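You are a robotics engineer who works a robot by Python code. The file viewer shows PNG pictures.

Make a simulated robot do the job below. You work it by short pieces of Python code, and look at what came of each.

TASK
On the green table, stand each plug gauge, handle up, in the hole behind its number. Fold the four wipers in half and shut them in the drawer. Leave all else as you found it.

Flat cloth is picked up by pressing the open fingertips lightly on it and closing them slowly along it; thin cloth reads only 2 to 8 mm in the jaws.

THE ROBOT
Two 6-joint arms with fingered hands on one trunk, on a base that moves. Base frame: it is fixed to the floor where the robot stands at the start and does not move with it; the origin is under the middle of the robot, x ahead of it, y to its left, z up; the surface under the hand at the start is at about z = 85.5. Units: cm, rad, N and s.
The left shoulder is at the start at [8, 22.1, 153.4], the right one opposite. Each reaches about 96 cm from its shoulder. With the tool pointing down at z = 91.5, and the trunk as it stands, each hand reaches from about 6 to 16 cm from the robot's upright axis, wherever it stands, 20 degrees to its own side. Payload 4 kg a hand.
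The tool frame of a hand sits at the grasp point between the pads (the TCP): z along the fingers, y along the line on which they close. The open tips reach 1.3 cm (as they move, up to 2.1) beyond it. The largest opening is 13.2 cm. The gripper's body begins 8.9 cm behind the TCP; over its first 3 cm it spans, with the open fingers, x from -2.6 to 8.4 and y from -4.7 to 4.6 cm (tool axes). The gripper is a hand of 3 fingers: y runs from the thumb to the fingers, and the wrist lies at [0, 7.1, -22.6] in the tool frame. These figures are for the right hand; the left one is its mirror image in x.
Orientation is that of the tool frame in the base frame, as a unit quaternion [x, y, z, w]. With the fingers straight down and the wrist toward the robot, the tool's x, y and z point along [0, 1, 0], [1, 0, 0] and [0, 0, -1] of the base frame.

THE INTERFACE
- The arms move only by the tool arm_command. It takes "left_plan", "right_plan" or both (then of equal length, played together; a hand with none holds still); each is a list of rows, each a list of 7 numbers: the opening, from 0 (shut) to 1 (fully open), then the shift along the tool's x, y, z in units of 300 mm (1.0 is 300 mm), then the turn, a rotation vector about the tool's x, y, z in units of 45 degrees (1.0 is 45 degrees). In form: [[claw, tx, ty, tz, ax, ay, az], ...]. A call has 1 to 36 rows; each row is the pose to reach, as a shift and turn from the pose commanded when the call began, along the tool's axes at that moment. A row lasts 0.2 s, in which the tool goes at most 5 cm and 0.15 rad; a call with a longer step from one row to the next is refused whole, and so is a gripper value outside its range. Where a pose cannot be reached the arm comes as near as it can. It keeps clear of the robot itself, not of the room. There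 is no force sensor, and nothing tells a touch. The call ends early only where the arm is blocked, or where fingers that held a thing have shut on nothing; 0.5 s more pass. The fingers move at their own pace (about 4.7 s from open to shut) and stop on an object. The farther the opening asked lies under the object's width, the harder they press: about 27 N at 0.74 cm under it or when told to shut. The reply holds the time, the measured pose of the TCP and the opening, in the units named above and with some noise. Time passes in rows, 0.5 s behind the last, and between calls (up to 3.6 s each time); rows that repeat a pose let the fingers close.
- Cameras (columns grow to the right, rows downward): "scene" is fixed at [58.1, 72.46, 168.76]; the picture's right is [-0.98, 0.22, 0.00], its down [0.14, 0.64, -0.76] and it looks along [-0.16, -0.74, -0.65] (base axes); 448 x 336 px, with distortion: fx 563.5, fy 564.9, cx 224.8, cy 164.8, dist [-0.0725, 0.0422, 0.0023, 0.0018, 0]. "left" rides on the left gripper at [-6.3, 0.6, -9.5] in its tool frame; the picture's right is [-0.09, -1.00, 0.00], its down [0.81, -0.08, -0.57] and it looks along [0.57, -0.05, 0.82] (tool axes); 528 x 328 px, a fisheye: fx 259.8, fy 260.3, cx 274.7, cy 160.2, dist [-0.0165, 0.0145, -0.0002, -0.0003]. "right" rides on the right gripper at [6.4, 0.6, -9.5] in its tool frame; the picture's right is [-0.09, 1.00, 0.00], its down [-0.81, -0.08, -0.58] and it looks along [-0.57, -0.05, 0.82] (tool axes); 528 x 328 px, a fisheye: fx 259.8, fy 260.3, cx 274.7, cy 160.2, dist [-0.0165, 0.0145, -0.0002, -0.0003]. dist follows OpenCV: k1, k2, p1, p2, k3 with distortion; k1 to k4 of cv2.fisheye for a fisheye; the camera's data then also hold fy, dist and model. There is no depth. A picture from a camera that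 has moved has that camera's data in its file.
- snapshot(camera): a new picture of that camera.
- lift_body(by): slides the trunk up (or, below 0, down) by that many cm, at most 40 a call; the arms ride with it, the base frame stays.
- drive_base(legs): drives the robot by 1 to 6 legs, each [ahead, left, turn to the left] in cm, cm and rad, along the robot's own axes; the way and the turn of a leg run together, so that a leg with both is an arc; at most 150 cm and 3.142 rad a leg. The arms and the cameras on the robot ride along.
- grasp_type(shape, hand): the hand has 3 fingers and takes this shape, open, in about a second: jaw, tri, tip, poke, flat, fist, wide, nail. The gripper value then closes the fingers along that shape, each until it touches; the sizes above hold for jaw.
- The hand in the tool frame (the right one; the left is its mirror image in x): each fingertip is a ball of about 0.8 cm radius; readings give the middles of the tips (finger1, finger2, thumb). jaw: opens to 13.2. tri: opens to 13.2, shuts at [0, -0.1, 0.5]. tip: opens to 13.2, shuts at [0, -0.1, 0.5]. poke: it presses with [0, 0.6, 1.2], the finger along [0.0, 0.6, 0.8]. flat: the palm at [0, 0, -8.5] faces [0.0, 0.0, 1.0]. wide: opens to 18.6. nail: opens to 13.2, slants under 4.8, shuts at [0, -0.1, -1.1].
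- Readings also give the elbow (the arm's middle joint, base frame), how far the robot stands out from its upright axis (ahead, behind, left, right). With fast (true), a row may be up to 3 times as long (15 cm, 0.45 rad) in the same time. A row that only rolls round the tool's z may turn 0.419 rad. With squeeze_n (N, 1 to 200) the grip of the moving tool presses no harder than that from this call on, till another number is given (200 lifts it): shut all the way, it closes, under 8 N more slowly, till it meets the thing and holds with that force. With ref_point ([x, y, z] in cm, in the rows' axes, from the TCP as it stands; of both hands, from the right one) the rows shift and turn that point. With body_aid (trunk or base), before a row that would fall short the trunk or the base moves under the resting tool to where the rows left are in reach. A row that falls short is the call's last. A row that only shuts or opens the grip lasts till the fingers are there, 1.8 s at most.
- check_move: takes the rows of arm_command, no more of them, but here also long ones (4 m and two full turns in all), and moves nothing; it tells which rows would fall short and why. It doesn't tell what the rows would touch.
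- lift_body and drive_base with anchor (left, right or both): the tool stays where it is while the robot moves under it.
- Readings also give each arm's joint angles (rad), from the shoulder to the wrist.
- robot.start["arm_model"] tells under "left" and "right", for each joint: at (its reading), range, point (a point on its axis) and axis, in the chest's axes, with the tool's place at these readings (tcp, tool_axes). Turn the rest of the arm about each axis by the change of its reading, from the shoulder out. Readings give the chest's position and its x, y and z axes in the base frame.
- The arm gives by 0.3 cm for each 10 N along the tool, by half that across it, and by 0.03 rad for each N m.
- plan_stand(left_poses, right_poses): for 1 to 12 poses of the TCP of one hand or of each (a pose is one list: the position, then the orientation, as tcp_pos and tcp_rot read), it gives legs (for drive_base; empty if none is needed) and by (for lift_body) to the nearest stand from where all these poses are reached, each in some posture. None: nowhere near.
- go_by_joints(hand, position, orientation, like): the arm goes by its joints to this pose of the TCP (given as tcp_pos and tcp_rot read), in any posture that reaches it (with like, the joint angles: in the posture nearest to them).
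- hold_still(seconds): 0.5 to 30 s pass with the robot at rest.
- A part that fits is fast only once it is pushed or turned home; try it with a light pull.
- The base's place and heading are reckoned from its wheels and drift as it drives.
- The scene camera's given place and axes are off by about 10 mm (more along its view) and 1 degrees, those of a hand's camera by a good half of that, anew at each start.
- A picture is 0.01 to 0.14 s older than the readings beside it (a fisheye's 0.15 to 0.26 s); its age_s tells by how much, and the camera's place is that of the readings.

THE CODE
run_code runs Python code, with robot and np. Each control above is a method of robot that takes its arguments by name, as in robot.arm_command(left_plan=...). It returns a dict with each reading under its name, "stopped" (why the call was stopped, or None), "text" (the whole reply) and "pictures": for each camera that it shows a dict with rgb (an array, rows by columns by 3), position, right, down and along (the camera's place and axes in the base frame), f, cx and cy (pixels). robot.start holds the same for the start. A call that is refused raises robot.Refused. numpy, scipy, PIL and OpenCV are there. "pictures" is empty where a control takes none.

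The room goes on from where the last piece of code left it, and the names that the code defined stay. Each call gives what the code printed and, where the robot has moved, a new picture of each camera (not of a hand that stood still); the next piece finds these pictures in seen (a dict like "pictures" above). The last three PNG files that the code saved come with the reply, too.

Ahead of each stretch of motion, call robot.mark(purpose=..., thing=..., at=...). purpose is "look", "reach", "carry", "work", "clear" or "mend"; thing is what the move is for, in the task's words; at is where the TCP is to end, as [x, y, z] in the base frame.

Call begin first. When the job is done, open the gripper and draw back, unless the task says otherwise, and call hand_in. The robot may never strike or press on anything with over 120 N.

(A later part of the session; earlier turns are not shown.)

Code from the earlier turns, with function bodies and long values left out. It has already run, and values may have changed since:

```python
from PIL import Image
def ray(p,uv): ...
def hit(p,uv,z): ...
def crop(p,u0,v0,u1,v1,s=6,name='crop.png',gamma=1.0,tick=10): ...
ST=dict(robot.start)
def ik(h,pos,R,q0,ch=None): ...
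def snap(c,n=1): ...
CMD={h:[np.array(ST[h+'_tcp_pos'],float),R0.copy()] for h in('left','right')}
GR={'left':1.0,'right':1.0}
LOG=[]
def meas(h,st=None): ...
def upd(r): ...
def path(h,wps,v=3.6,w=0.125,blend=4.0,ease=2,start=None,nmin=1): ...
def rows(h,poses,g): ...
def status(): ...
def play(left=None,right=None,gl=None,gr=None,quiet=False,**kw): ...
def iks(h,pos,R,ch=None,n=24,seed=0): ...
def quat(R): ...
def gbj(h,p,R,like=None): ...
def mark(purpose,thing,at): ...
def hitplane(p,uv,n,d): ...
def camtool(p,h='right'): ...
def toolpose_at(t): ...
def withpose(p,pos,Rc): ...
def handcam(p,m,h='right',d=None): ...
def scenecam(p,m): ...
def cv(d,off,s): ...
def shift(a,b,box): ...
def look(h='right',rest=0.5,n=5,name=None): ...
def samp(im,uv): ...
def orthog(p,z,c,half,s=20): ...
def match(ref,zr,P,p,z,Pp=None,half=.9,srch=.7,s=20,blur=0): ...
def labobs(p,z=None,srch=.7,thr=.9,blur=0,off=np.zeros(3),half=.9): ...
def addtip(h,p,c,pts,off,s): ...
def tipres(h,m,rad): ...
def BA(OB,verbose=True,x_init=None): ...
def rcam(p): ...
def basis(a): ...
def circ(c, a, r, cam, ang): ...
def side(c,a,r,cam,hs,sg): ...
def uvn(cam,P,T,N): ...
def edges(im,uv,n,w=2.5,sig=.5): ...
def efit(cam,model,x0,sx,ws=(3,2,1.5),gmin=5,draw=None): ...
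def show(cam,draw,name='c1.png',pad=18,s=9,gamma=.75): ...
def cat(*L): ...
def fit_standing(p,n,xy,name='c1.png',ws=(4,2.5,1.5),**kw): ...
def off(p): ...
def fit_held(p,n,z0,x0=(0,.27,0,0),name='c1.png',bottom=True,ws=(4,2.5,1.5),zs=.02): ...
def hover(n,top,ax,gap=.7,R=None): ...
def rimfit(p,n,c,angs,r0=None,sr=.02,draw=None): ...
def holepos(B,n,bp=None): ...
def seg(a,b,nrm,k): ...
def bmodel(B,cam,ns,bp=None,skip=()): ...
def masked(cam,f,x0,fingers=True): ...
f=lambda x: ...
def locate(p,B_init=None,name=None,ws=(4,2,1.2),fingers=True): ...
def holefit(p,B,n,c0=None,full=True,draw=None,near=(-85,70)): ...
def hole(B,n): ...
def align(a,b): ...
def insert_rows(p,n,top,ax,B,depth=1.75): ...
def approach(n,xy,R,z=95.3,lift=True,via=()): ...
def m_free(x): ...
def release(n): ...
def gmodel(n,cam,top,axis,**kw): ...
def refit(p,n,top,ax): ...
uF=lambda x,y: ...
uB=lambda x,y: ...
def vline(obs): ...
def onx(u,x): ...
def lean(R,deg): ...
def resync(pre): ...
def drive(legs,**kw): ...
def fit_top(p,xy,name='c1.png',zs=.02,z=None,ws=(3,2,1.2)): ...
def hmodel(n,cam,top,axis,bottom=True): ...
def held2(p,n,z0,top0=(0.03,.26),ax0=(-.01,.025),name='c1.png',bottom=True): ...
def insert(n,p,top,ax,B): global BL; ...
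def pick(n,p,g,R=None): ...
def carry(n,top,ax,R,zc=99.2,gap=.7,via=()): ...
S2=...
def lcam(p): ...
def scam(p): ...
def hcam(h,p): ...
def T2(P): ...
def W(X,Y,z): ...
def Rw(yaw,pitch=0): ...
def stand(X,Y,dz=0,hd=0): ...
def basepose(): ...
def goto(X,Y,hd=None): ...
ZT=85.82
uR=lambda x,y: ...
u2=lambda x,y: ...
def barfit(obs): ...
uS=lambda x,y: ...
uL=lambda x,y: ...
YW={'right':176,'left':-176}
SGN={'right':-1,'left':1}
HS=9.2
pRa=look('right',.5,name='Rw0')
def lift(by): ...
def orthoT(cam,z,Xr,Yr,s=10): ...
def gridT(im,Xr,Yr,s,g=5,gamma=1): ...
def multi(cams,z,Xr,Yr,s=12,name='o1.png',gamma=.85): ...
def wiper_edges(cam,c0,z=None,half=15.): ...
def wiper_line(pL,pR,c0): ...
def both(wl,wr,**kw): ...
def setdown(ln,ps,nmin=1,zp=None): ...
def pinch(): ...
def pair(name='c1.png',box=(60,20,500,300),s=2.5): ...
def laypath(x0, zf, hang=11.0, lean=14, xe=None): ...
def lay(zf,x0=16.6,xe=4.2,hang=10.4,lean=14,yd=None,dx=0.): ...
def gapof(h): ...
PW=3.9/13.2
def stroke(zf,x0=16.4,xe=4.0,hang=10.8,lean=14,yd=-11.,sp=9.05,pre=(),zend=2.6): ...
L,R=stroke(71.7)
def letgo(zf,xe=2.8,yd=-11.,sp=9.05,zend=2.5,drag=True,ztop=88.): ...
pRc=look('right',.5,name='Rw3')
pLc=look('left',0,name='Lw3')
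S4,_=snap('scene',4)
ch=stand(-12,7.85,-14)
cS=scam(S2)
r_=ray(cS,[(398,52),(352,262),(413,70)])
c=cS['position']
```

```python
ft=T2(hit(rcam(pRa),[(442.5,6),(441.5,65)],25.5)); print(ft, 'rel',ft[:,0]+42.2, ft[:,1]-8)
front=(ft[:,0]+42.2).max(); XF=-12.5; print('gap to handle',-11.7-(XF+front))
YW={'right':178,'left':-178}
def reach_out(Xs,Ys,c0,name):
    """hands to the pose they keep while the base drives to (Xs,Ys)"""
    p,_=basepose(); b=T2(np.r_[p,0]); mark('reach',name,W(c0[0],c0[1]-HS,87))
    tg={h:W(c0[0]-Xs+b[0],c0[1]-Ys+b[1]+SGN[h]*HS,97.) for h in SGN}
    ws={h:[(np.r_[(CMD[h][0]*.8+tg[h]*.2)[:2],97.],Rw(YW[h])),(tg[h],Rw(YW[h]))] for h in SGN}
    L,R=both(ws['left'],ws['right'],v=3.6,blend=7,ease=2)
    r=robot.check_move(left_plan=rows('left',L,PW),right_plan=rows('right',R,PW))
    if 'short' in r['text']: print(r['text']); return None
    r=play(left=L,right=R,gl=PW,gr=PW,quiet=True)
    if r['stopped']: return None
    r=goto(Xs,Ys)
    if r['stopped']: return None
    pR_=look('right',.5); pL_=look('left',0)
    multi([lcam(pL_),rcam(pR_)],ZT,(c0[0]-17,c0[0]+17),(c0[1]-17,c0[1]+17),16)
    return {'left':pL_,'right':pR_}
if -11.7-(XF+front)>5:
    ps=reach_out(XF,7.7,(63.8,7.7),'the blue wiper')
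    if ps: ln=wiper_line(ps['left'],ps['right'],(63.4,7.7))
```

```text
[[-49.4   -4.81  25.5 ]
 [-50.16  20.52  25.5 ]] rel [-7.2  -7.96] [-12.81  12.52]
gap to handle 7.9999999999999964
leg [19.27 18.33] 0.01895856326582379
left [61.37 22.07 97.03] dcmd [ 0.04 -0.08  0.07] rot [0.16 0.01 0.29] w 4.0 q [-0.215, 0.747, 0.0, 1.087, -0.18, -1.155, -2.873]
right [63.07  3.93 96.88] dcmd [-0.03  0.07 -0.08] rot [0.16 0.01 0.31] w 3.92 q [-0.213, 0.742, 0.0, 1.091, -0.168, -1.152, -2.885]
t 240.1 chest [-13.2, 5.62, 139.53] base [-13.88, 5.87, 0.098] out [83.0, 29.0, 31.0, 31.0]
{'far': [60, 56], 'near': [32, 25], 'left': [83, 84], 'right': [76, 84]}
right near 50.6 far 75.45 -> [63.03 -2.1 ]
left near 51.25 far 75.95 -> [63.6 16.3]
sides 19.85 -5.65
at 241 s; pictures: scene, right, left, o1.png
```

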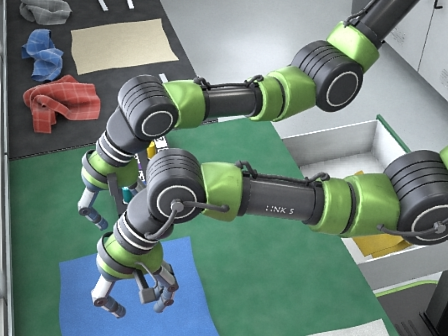

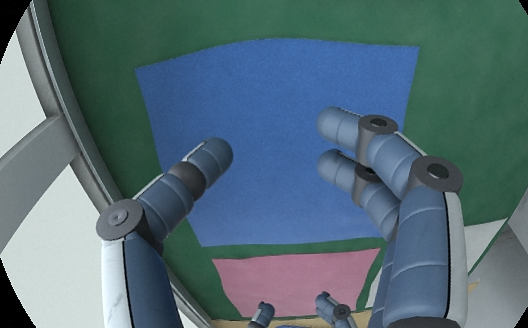

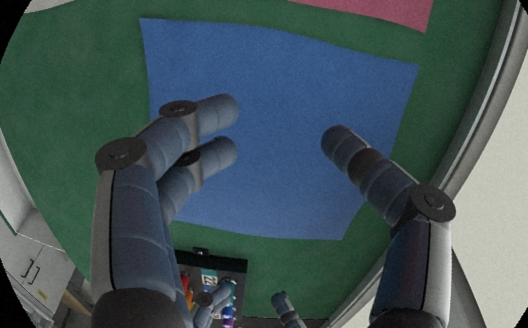

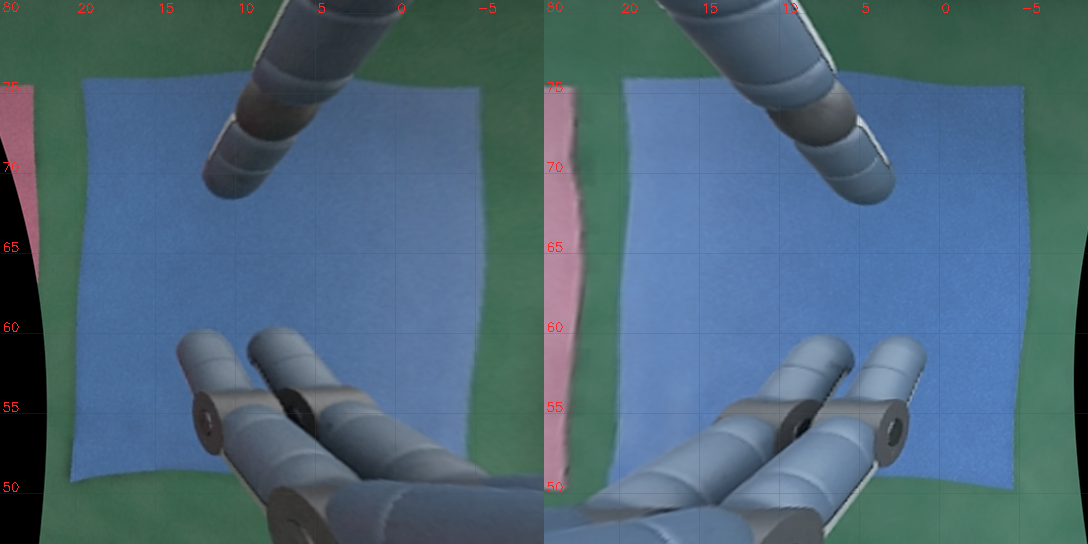

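```python
def pinch2(ln,ps,dx=.6):
    ln={h:v+[dx,0] for h,v in ln.items()}
    setdown(ln,ps)
    gv={h:(meas(h)[0]-CMD[h][0]-off(ps[h]))[2] for h in SGN}
    if min(gv.values())<.07 or max(gv.values())>.45: print('pressure off',gv); return False
    r=play(left=[tuple(CMD['left'])],right=[tuple(CMD['right'])],gl=0,gr=0,quiet=True,squeeze_n=20)
    global pRc,pLc
    pRc=look('right',.5); pLc=look('left',0)
    for h in SGN: print(h,'z',meas(h)[0][2],'w',ST[h+'_width'],ST[h+'_fingertips'],gapof(h))
    pair(box=(120,40,440,260),s=3); return not r['stopped']
pinch2(ln,ps)
```

```text
right z 87.05 give [0.07 0.04 0.25] w 4.0 [[1.21, 2.85, 0.52], [-1.19, 2.87, 0.46], [0.04, -2.73, 0.41]]
left z 87.01 give [-0.01 -0.    0.21] w 4.01 [[-1.19, 2.75, 0.45], [1.29, 2.87, 0.47], [0.01, -2.89, 0.39]]
STOPPED stopped in row 1 (right hand): the held thing left the tool; the commanded pose is now the measured one
t: 246.1
left_tcp_pos: [62.5, 22.24, 86.99]
left_tcp_rot: [0.754, -0.657, -0.001, -0.001]
left_width: 0.83
left_shape: jaw
left_fingertips: [[-1.14, 0.99, 0.23], [1.23, 0.31, 0.43], [-0.01, -0.46, 0.01]]
left_joint angles: [-0.209, 0.806, 0.0, 0.682, -0.222, -0.815, -2.796]
left_elbow: [21.6, 25.0, 116.3]
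right_tcp_pos: [63.69, 3.93, 87.17]
right_tcp_rot: [0.731, -0.683, -0.002, -0.001]
right_width: 0.0
right_shape: jaw
right_fingertips: [[1.19, 0.89, 0.62], [-1.26, 0.88, 0.69], [-0.07, -0.02, 0.47]]
right_joint angles: [-0.209, 0.775, 0.0, 0.749, -0.201, -0.846, -2.822]
right_elbow: [24.0, -6.9, 115.4]
left joints allow a turn about the tool's z of: [0.0, -0.524]
right joints allow a turn about the tool's z of: [0.524, 0.0]
trunk travel left (down, up): [-64.8, 19.2]
robot x, y, heading: [-13.88, 5.87, 0.098]
stands out: [83.0, 29.0, 31.0, 31.0]
chest position: [-13.32, 5.6, 139.53]
chest axes: [[0.9953, 0.0971, -0.0029], [-0.0971, 0.9953, 0.0002], [0.0029, 0.0001, 1.0]]
stopped in row 1 (right hand): the held thing left the tool; the commanded pose is now the measured one
right z 87.05 w 0.0 [[1.22, 0.52, 0.48], [-1.15, 0.57, 0.49], [-0.01, 0.05, 0.2]] [1.35 1.29]
left z 87.01 w 0.74 [[-1.14, 0.99, 0.23], [1.23, 0.31, 0.43], [-0.01, -0.46, 0.01]] [1.85 1.52]
at 247 s; pictures: scene, right, left, c1.png
```

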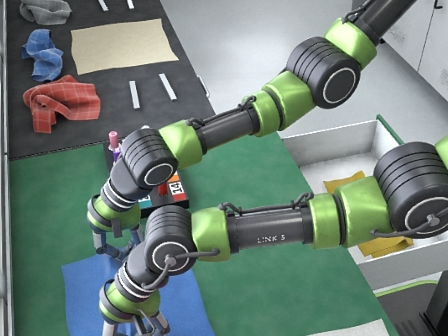

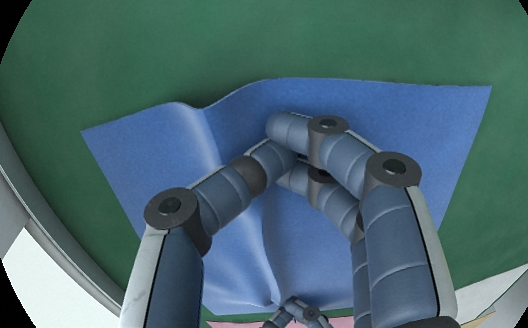

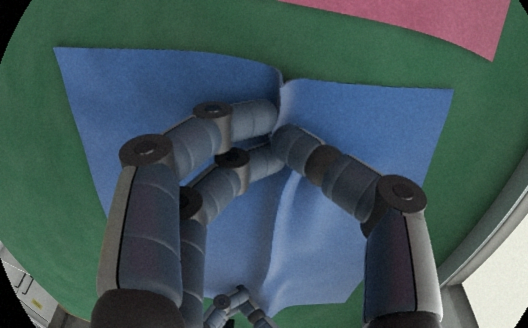

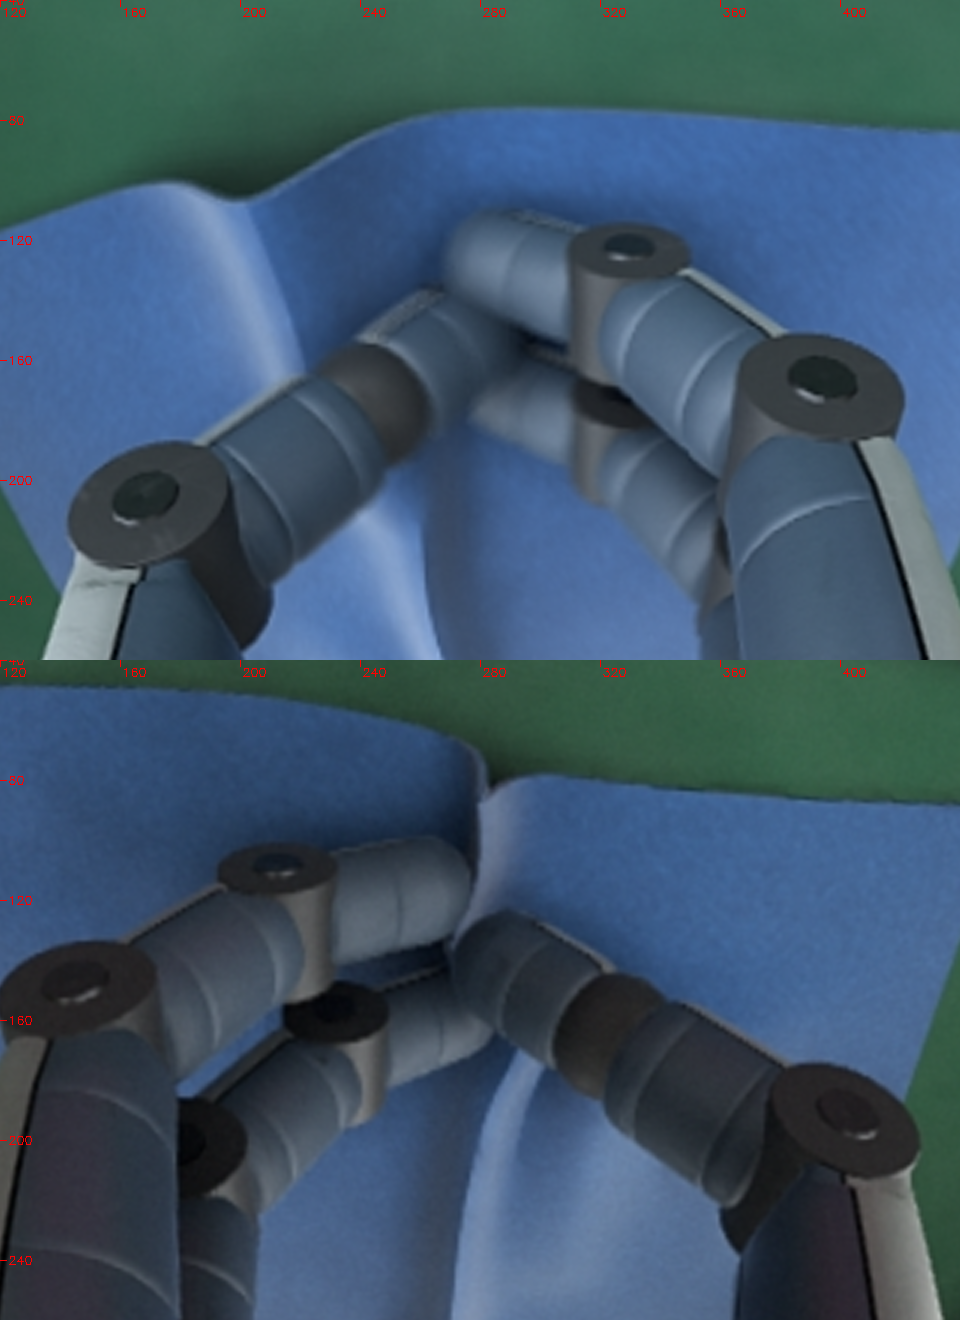

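```python
CMD['right'][0]=meas('right')[0].copy()
Xr,Yr=(47,80),(-9,24)
ims=[gridT(orthoT(c,ZT,Xr,Yr,14)[0],Xr,Yr,14,gamma=.8) for c in(lcam(ps['left']),rcam(ps['right']),lcam(pLc),rcam(pRc))]
Image.fromarray(np.vstack([np.hstack(ims[:2]),np.hstack(ims[2:])])).save('o1.png')
for l in LOG[-4:]: print(l['t'],l['right_tcp_pos'],l['right_width'],l['left_tcp_pos'],l['left_width'])
```

```text
240.6 [63.02, 3.94, 96.93] 3.92 [61.35, 22.08, 97.05] 4.0
243.2 [63.61, 3.95, 87.05] 4.0 [62.37, 22.28, 87.01] 4.01
246.1 [63.69, 3.93, 87.17] 0.0 [62.5, 22.24, 86.99] 0.83
246.7 [63.68, 3.91, 87.05] 0.0 [62.52, 22.26, 87.01] 0.74
at 247 s; pictures: o1.png
```

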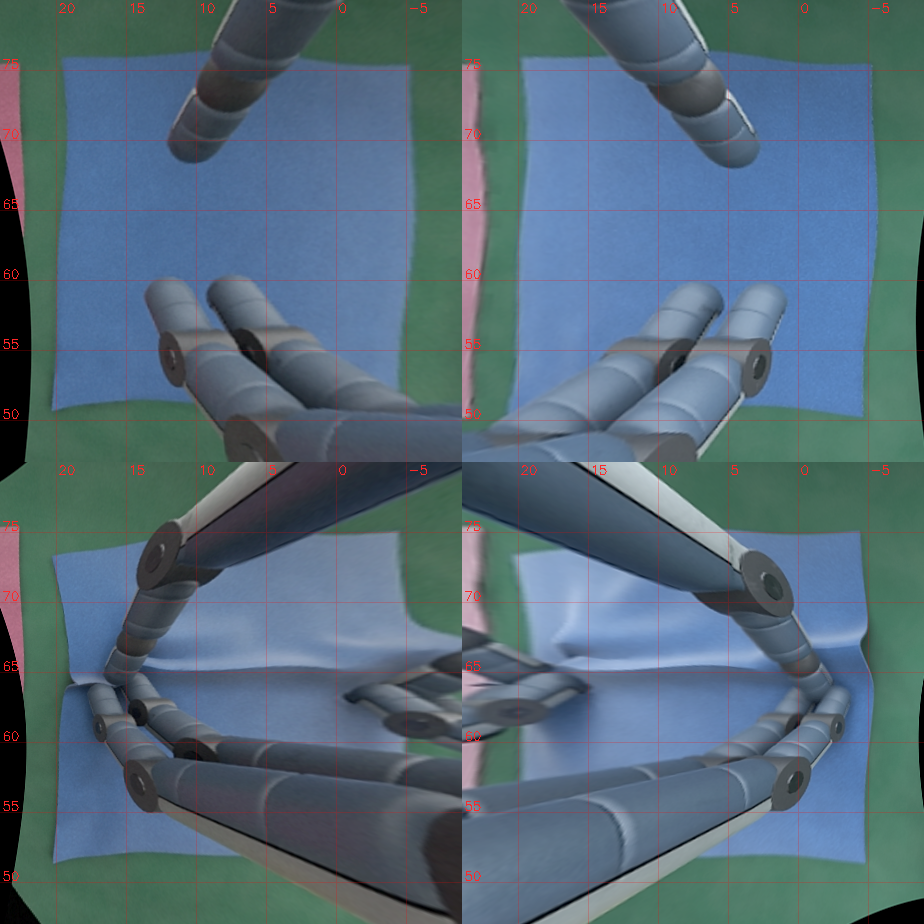

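```python
PW=4.8/13.2; PIT=-1.2
mark('mend','the blue wiper',W(64.3,-2.1,87))
tg={h:np.r_[CMD[h][0][:2],88.6] for h in SGN}
rw=lambda h,z:(np.r_[tg[h][:2],z],Rw(YW[h],PIT))
zs=[87.1,87.2,87.4,87.8,88.2,88.5,88.6,88.6,88.6]
r=play(left=[rw('left',z) for z in zs],right=[rw('right',z) for z in zs],gl=PW,gr=PW,quiet=True)
ps={'right':look('right',.5),'left':look('left',0)}; pRc,pLc=ps['right'],ps['left']; status()
pair(box=(40,20,500,300),s=2.4)
ims=[gridT(orthoT(c,ZT,Xr,Yr,16)[0],Xr,Yr,16,gamma=.8) for c in(lcam(pLc),rcam(pRc))]; Image.fromarray(np.hstack(ims)).save('o1.png')
```

```text
left [62.34 22.23 88.87] dcmd [-0.01 -0.12  0.27] rot [-0.12 -0.07  0.45] w 4.82 q [-0.208, 0.798, 0.0, 0.759, -0.197, -0.901, -2.824]
right [63.68  3.9  88.53] dcmd [ 0.   -0.01 -0.07] rot [ 0.41 -0.21  0.47] w 4.84 q [-0.206, 0.773, 0.0, 0.794, -0.182, -0.906, -2.84]
t 250.9 chest [-13.18, 5.64, 139.53] base [-13.88, 5.87, 0.098] out [84.0, 29.0, 31.0, 31.0]
at 251 s; pictures: scene, right, left, c1.png, o1.png
```

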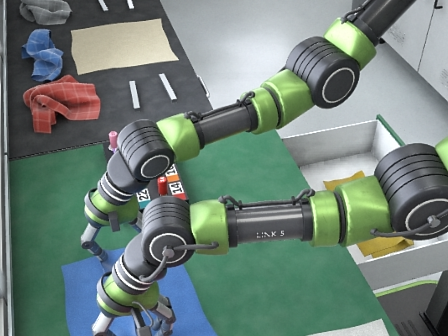

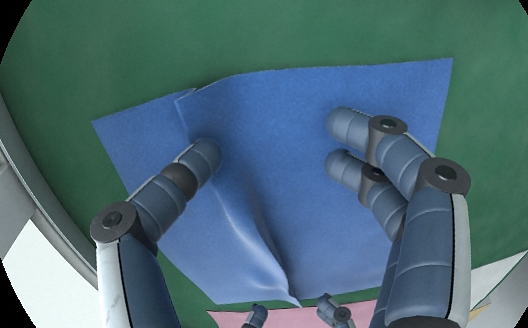

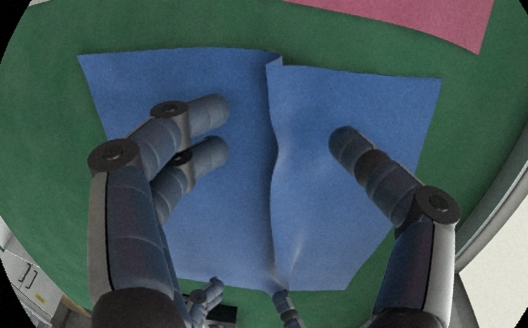

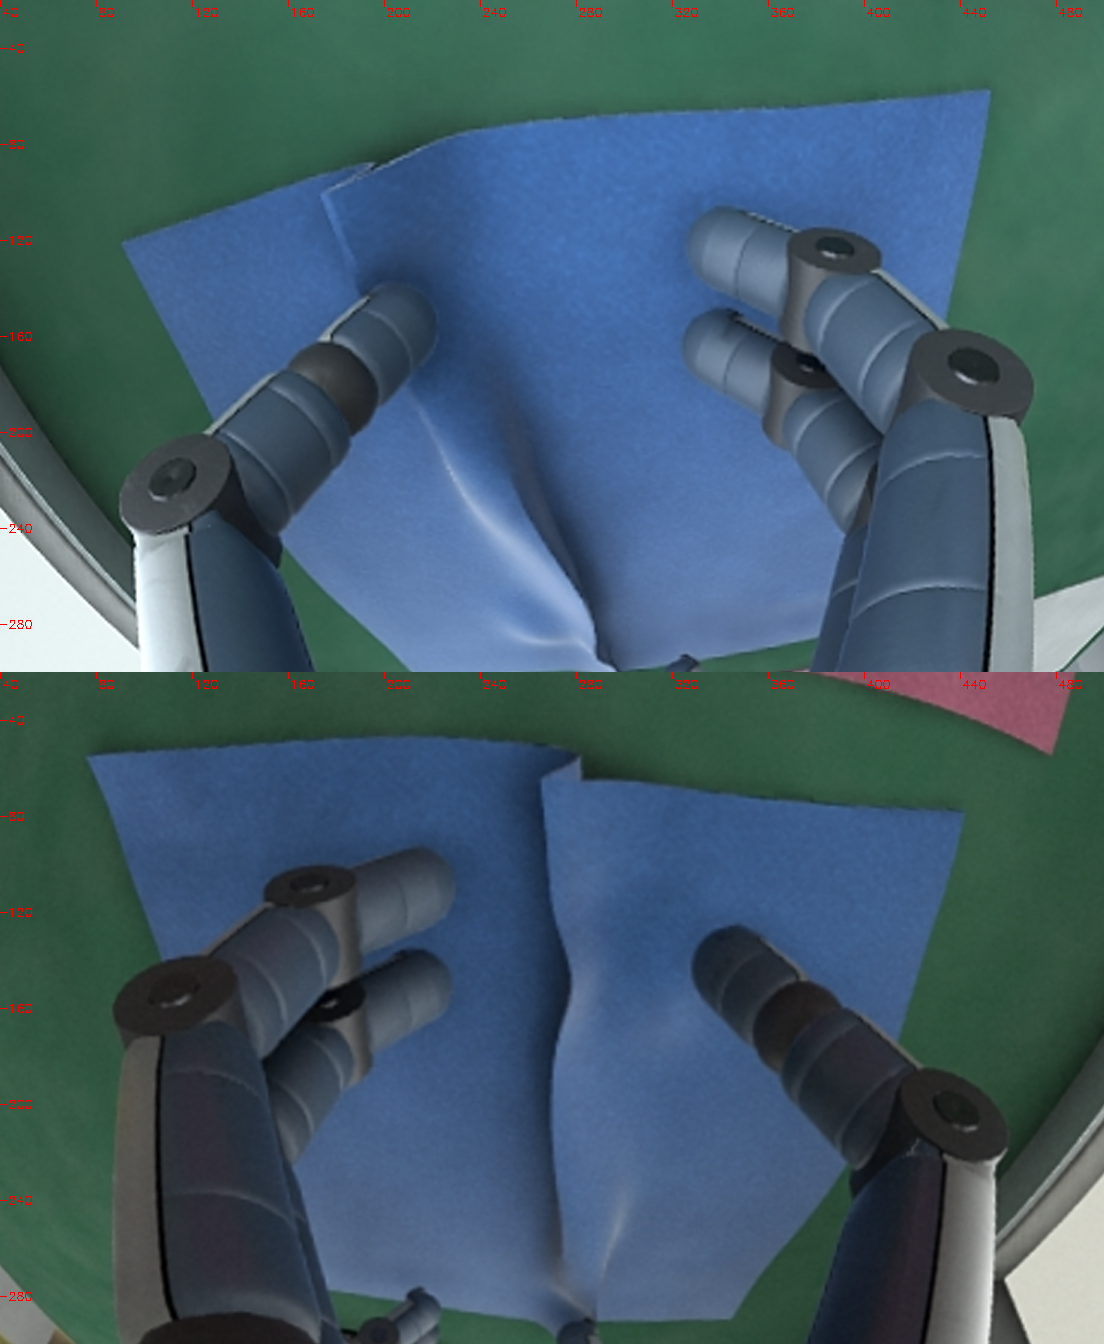

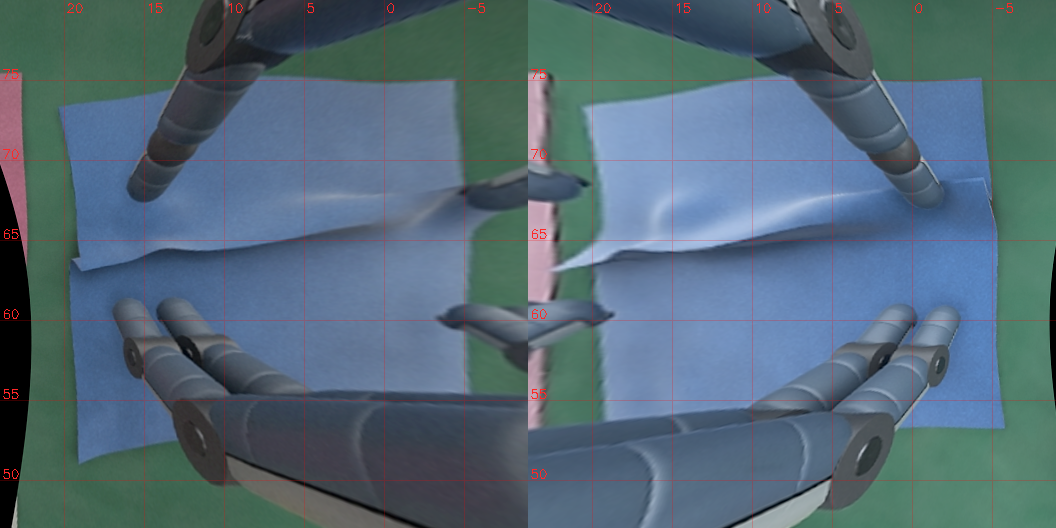

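```python
CMD['left'][0]=CMD['left'][0]+[0,0,.22]
mark('mend','the blue wiper',W(68,-2.1,87))
o=off(ps['right']); Rr=Rw(178); tg=W(68.0,-2.0,87.0)-o; c0=CMD['right'][0]
RP=[(c0+(tg+[0,0,1.8]-c0)*s,Rr) for s in(.15,.45,.8,1)]+[(tg+[0,0,dz],Rr) for dz in(1.4,.8,.35,.1,0)]
play(right=RP,gr=2.6/13.2,quiet=True); print('give',(meas('right')[0]-CMD['right'][0]-o).round(2),ST['right_width'])
g=np.arange(3.0,6.5,.42)/13.2
r=play(right=[(tg,Rr)]*(len(g)+1)+[(tg+[0,0,dz],Rr) for dz in(.3,.9,1.5,1.7)],gr=g,quiet=True)
ps={'right':look('right',.5),'left':look('left',0)}; pRc,pLc=ps['right'],ps['left']; status()
pair(box=(40,20,500,300),s=2.4)
ims=[gridT(orthoT(c,ZT,Xr,Yr,16)[0],Xr,Yr,16,gamma=.8) for c in(lcam(pLc),rcam(pRc))]; Image.fromarray(np.hstack(ims)).save('o1.png')
```

```text
give [-0.4   0.02  1.75] 2.5
left [62.35 22.23 88.86] dcmd [-0.   -0.12  0.04] rot [-0.12 -0.07  0.45] w 4.82 q [-0.208, 0.798, 0.0, 0.761, -0.197, -0.902, -2.824]
right [67.11  4.38 90.55] dcmd [-0.78 -0.05  1.78] rot [ 0.   -0.16  0.4 ] w 6.26 q [-0.201, 0.934, 0.0, 0.548, -0.208, -0.803, -2.819]
t 258.8 chest [-13.16, 5.64, 139.51] base [-13.88, 5.87, 0.098] out [88.0, 29.0, 31.0, 30.0]
at 259 s; pictures: scene, right, c1.png, o1.png
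```

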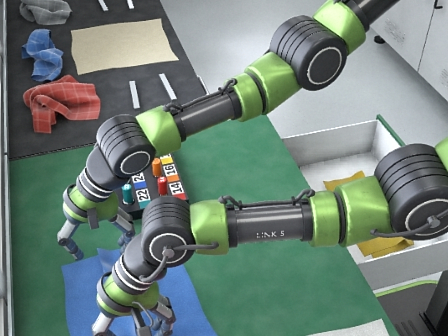

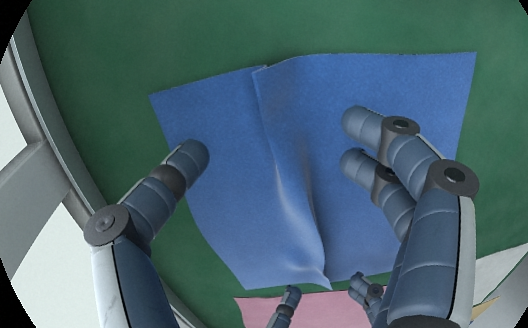

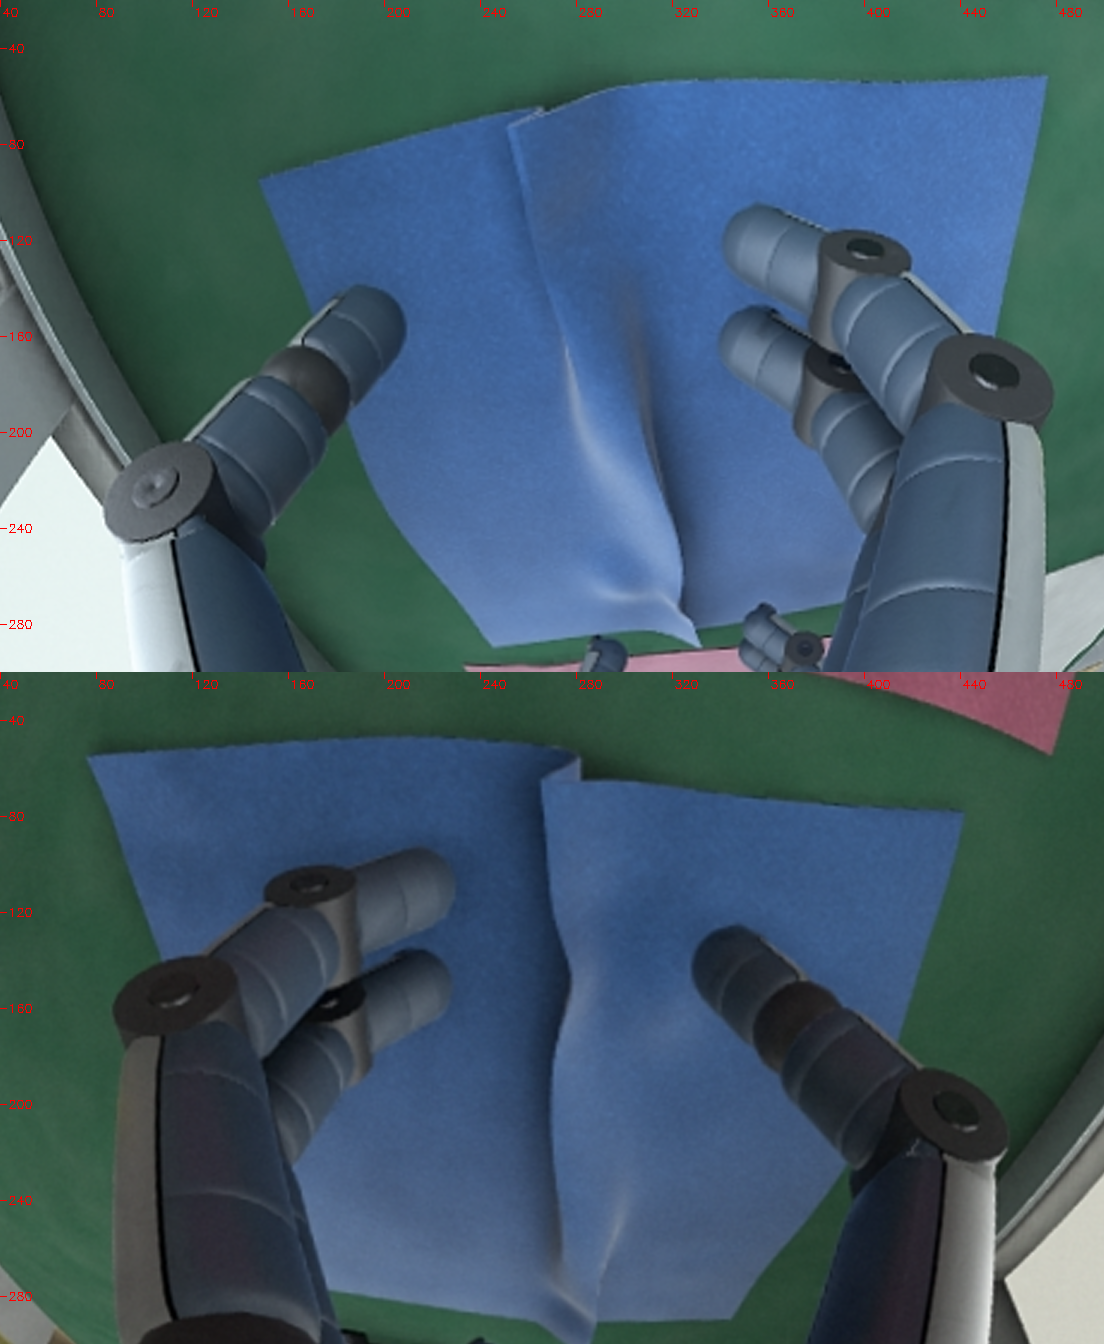

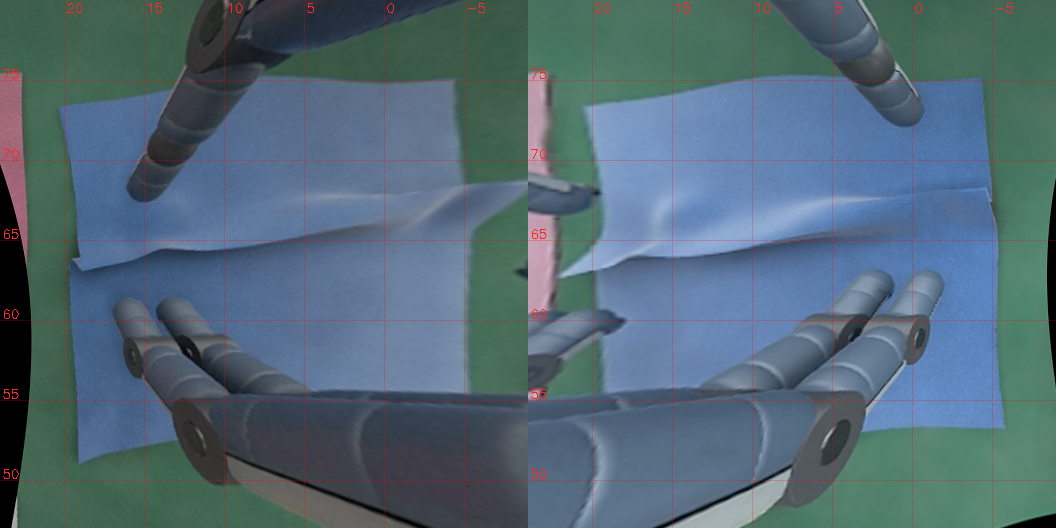

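```python
import inspect
CMD['right'][0]=meas('right')[0].copy()
status()
print(CMD, GR)
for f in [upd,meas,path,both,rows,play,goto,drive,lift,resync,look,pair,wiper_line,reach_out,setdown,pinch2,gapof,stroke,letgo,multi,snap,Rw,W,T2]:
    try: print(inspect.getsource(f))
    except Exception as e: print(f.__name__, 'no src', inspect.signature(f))
```

```text
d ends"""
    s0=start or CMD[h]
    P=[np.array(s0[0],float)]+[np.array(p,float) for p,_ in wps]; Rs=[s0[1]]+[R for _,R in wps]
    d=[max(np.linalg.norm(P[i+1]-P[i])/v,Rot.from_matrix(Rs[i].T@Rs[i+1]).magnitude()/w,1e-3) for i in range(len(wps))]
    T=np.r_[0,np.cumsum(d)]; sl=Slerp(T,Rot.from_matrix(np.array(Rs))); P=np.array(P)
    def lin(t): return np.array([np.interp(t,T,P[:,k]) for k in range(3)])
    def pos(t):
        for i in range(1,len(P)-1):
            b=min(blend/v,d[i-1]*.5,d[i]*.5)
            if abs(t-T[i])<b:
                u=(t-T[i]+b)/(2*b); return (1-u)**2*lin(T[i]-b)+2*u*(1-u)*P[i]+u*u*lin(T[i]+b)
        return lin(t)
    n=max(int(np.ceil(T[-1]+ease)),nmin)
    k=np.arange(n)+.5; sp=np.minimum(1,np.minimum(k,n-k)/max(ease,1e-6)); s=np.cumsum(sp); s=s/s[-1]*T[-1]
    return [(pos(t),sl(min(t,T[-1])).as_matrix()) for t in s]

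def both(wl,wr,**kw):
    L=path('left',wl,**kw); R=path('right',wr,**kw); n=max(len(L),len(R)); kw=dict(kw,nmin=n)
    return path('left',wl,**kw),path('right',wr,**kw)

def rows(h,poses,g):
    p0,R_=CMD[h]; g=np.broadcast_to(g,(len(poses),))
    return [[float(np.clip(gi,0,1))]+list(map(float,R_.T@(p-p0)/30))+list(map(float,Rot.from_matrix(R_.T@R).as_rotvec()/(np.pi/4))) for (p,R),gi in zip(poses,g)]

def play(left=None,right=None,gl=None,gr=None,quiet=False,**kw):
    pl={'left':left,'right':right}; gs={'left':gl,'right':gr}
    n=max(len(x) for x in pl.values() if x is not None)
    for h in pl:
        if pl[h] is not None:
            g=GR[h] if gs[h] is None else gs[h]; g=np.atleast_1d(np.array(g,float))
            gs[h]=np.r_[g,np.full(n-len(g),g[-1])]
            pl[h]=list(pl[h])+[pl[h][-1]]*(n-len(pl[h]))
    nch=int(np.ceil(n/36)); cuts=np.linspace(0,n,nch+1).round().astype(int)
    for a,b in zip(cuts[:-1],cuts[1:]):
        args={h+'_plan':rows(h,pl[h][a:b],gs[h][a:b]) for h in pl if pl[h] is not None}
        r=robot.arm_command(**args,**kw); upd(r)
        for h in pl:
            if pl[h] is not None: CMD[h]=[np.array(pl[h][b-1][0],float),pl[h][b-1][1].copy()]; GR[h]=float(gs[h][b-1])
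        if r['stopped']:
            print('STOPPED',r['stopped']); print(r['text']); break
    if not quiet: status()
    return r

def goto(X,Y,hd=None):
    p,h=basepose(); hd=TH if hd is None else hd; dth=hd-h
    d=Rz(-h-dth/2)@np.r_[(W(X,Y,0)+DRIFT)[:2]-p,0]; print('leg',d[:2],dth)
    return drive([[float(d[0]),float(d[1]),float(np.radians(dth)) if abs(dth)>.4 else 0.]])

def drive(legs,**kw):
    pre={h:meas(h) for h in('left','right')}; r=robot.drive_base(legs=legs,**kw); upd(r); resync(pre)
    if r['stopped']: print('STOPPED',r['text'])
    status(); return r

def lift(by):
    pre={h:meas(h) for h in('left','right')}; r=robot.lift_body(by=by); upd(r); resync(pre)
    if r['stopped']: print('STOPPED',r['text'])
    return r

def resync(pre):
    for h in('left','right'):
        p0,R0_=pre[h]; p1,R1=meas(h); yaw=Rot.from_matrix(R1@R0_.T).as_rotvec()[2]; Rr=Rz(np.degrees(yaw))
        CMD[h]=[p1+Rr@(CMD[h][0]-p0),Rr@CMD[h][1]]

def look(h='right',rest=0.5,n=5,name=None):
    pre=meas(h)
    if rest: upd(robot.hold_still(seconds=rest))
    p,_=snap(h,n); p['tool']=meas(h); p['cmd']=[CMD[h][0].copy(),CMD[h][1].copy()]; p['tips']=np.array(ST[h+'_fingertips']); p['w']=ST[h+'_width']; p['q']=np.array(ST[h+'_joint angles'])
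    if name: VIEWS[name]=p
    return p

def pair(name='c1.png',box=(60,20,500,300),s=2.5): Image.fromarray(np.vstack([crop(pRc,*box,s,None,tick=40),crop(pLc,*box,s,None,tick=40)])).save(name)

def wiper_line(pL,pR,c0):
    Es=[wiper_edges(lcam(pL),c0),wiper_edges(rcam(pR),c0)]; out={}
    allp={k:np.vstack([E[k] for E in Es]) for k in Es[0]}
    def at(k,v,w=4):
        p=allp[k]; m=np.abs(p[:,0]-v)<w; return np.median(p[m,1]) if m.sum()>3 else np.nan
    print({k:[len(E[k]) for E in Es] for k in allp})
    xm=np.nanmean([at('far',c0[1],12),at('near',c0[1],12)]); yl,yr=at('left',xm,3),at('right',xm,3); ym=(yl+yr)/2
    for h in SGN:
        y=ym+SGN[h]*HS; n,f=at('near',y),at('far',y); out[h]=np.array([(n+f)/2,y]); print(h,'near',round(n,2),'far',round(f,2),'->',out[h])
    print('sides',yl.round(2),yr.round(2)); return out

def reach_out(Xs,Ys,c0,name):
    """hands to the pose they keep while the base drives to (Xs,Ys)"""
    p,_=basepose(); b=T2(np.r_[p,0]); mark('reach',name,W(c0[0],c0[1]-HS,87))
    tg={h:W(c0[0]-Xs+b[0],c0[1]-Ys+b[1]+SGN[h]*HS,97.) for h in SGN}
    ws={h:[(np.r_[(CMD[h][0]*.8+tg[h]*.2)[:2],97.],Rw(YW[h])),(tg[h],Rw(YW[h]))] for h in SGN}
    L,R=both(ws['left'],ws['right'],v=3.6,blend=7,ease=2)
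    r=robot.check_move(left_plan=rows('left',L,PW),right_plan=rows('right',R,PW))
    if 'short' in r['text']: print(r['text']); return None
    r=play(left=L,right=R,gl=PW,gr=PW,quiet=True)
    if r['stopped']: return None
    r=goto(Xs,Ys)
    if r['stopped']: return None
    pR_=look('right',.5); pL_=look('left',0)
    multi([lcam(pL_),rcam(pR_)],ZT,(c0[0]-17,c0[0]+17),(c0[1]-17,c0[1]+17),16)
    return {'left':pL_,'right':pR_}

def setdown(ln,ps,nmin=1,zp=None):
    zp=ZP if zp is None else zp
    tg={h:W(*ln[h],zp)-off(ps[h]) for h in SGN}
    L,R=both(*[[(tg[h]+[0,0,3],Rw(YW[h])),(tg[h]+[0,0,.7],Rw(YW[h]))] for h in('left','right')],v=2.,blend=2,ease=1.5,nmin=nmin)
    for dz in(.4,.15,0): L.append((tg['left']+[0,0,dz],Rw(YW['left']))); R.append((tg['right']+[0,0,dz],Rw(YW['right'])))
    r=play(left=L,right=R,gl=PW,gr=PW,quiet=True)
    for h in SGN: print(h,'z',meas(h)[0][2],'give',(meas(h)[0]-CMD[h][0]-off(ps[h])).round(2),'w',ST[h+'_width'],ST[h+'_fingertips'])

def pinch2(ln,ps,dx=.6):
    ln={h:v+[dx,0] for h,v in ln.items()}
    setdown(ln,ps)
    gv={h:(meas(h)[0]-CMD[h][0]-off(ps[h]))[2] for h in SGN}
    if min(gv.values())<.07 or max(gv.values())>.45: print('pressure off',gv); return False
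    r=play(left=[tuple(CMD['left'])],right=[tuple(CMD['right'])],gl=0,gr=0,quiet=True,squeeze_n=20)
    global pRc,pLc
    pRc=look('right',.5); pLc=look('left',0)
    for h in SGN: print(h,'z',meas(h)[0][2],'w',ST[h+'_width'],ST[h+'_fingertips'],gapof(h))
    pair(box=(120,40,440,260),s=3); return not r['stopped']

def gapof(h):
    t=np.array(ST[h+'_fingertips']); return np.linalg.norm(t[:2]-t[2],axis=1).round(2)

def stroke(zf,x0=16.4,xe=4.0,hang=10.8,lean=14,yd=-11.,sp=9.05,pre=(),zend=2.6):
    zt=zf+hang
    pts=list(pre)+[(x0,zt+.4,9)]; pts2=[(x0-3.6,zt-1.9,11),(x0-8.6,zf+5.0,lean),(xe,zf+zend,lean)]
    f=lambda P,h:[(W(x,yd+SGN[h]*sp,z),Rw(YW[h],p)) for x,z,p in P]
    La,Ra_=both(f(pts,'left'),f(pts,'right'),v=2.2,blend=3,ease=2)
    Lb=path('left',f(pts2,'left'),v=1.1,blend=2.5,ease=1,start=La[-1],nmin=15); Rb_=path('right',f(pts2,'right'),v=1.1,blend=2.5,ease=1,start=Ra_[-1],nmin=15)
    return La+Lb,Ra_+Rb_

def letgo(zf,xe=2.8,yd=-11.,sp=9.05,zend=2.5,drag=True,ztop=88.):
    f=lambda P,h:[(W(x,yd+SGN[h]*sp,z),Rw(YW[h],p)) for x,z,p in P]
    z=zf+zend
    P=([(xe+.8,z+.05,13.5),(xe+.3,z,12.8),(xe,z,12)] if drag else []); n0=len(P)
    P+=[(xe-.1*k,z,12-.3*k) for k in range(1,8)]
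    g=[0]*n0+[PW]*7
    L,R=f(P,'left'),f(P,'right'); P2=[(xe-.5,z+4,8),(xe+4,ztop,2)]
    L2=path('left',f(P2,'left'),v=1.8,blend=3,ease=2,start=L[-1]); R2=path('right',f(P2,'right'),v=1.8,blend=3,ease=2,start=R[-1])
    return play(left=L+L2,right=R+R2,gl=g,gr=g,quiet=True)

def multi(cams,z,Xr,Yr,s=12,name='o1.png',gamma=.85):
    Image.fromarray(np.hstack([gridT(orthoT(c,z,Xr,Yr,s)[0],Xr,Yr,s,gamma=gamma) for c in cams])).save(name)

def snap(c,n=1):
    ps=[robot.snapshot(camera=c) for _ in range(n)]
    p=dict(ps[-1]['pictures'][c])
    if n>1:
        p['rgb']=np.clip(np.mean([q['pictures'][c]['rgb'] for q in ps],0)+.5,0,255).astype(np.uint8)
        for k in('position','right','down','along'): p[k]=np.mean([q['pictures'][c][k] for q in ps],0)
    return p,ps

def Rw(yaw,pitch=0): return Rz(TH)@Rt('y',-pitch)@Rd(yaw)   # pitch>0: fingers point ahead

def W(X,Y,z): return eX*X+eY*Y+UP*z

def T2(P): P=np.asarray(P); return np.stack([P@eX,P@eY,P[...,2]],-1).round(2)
at 259 s; pictures: none, as the robot has not moved
```

```python
status(); print(CMD,GR)
pRc=look('right',0); pLc=look('left',0)
pair(box=(60,20,500,300),s=2.5)
multi([lcam(pLc),rcam(pRc)],ZT,(48,80),(-10,24),18)
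ps_,_=snap('scene',5); crop(ps_,0,0,448,336,2.5,'s1.png')
print(basepose(), T2(np.r_[basepose()[0],0]))
for h in SGN: print(h,T2(meas(h)[0]),ST[h+'_joint angles'],ST[h+'_fingertips'])
```

```text
left [62.35 22.23 88.86] dcmd [-0.   -0.12  0.04] rot [-0.12 -0.07  0.45] w 4.82 q [-0.208, 0.798, 0.0, 0.761, -0.197, -0.902, -2.824]
right [67.11  4.38 90.55] dcmd [0. 0. 0.] rot [ 0.   -0.16  0.4 ] w 6.26 q [-0.201, 0.934, 0.0, 0.548, -0.208, -0.803, -2.819]
t 258.8 chest [-13.16, 5.64, 139.51] base [-13.88, 5.87, 0.098] out [88.0, 29.0, 31.0, 30.0]
{'left': [array([62.35, 22.35, 88.82]), array([[ 0.13, -0.99, -0.02],
       [-0.99, -0.13, -0.  ],
       [-0.  ,  0.02, -1.  ]])], 'right': [array([67.11,  4.38, 90.55]), array([[ 0.06, -1.  ,  0.  ],
       [-1.  , -0.06,  0.  ],
       [ 0.  ,  0.  , -1.  ]])]} {'left': 0.36363636363636365, 'right': 0.4818181818181818}
(array([-13.31,   5.63]), np.float64(5.5834632223385485)) [-12.72   6.86   0.  ]
right [67.22 -1.97 90.55] [-0.201, 0.934, 0.0, 0.548, -0.208, -0.803, -2.819] [[1.25, 3.85, 0.44], [-1.18, 4.02, 0.47], [-0.1, -4.02, 0.42]]
left [64.17 16.25 88.86] [-0.208, 0.798, 0.0, 0.761, -0.197, -0.902, -2.824] [[-1.21, 3.18, 0.45], [1.24, 3.16, 0.48], [0.01, -3.32, 0.35]]
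at 259 s; pictures: c1.png, o1.png, s1.png
```

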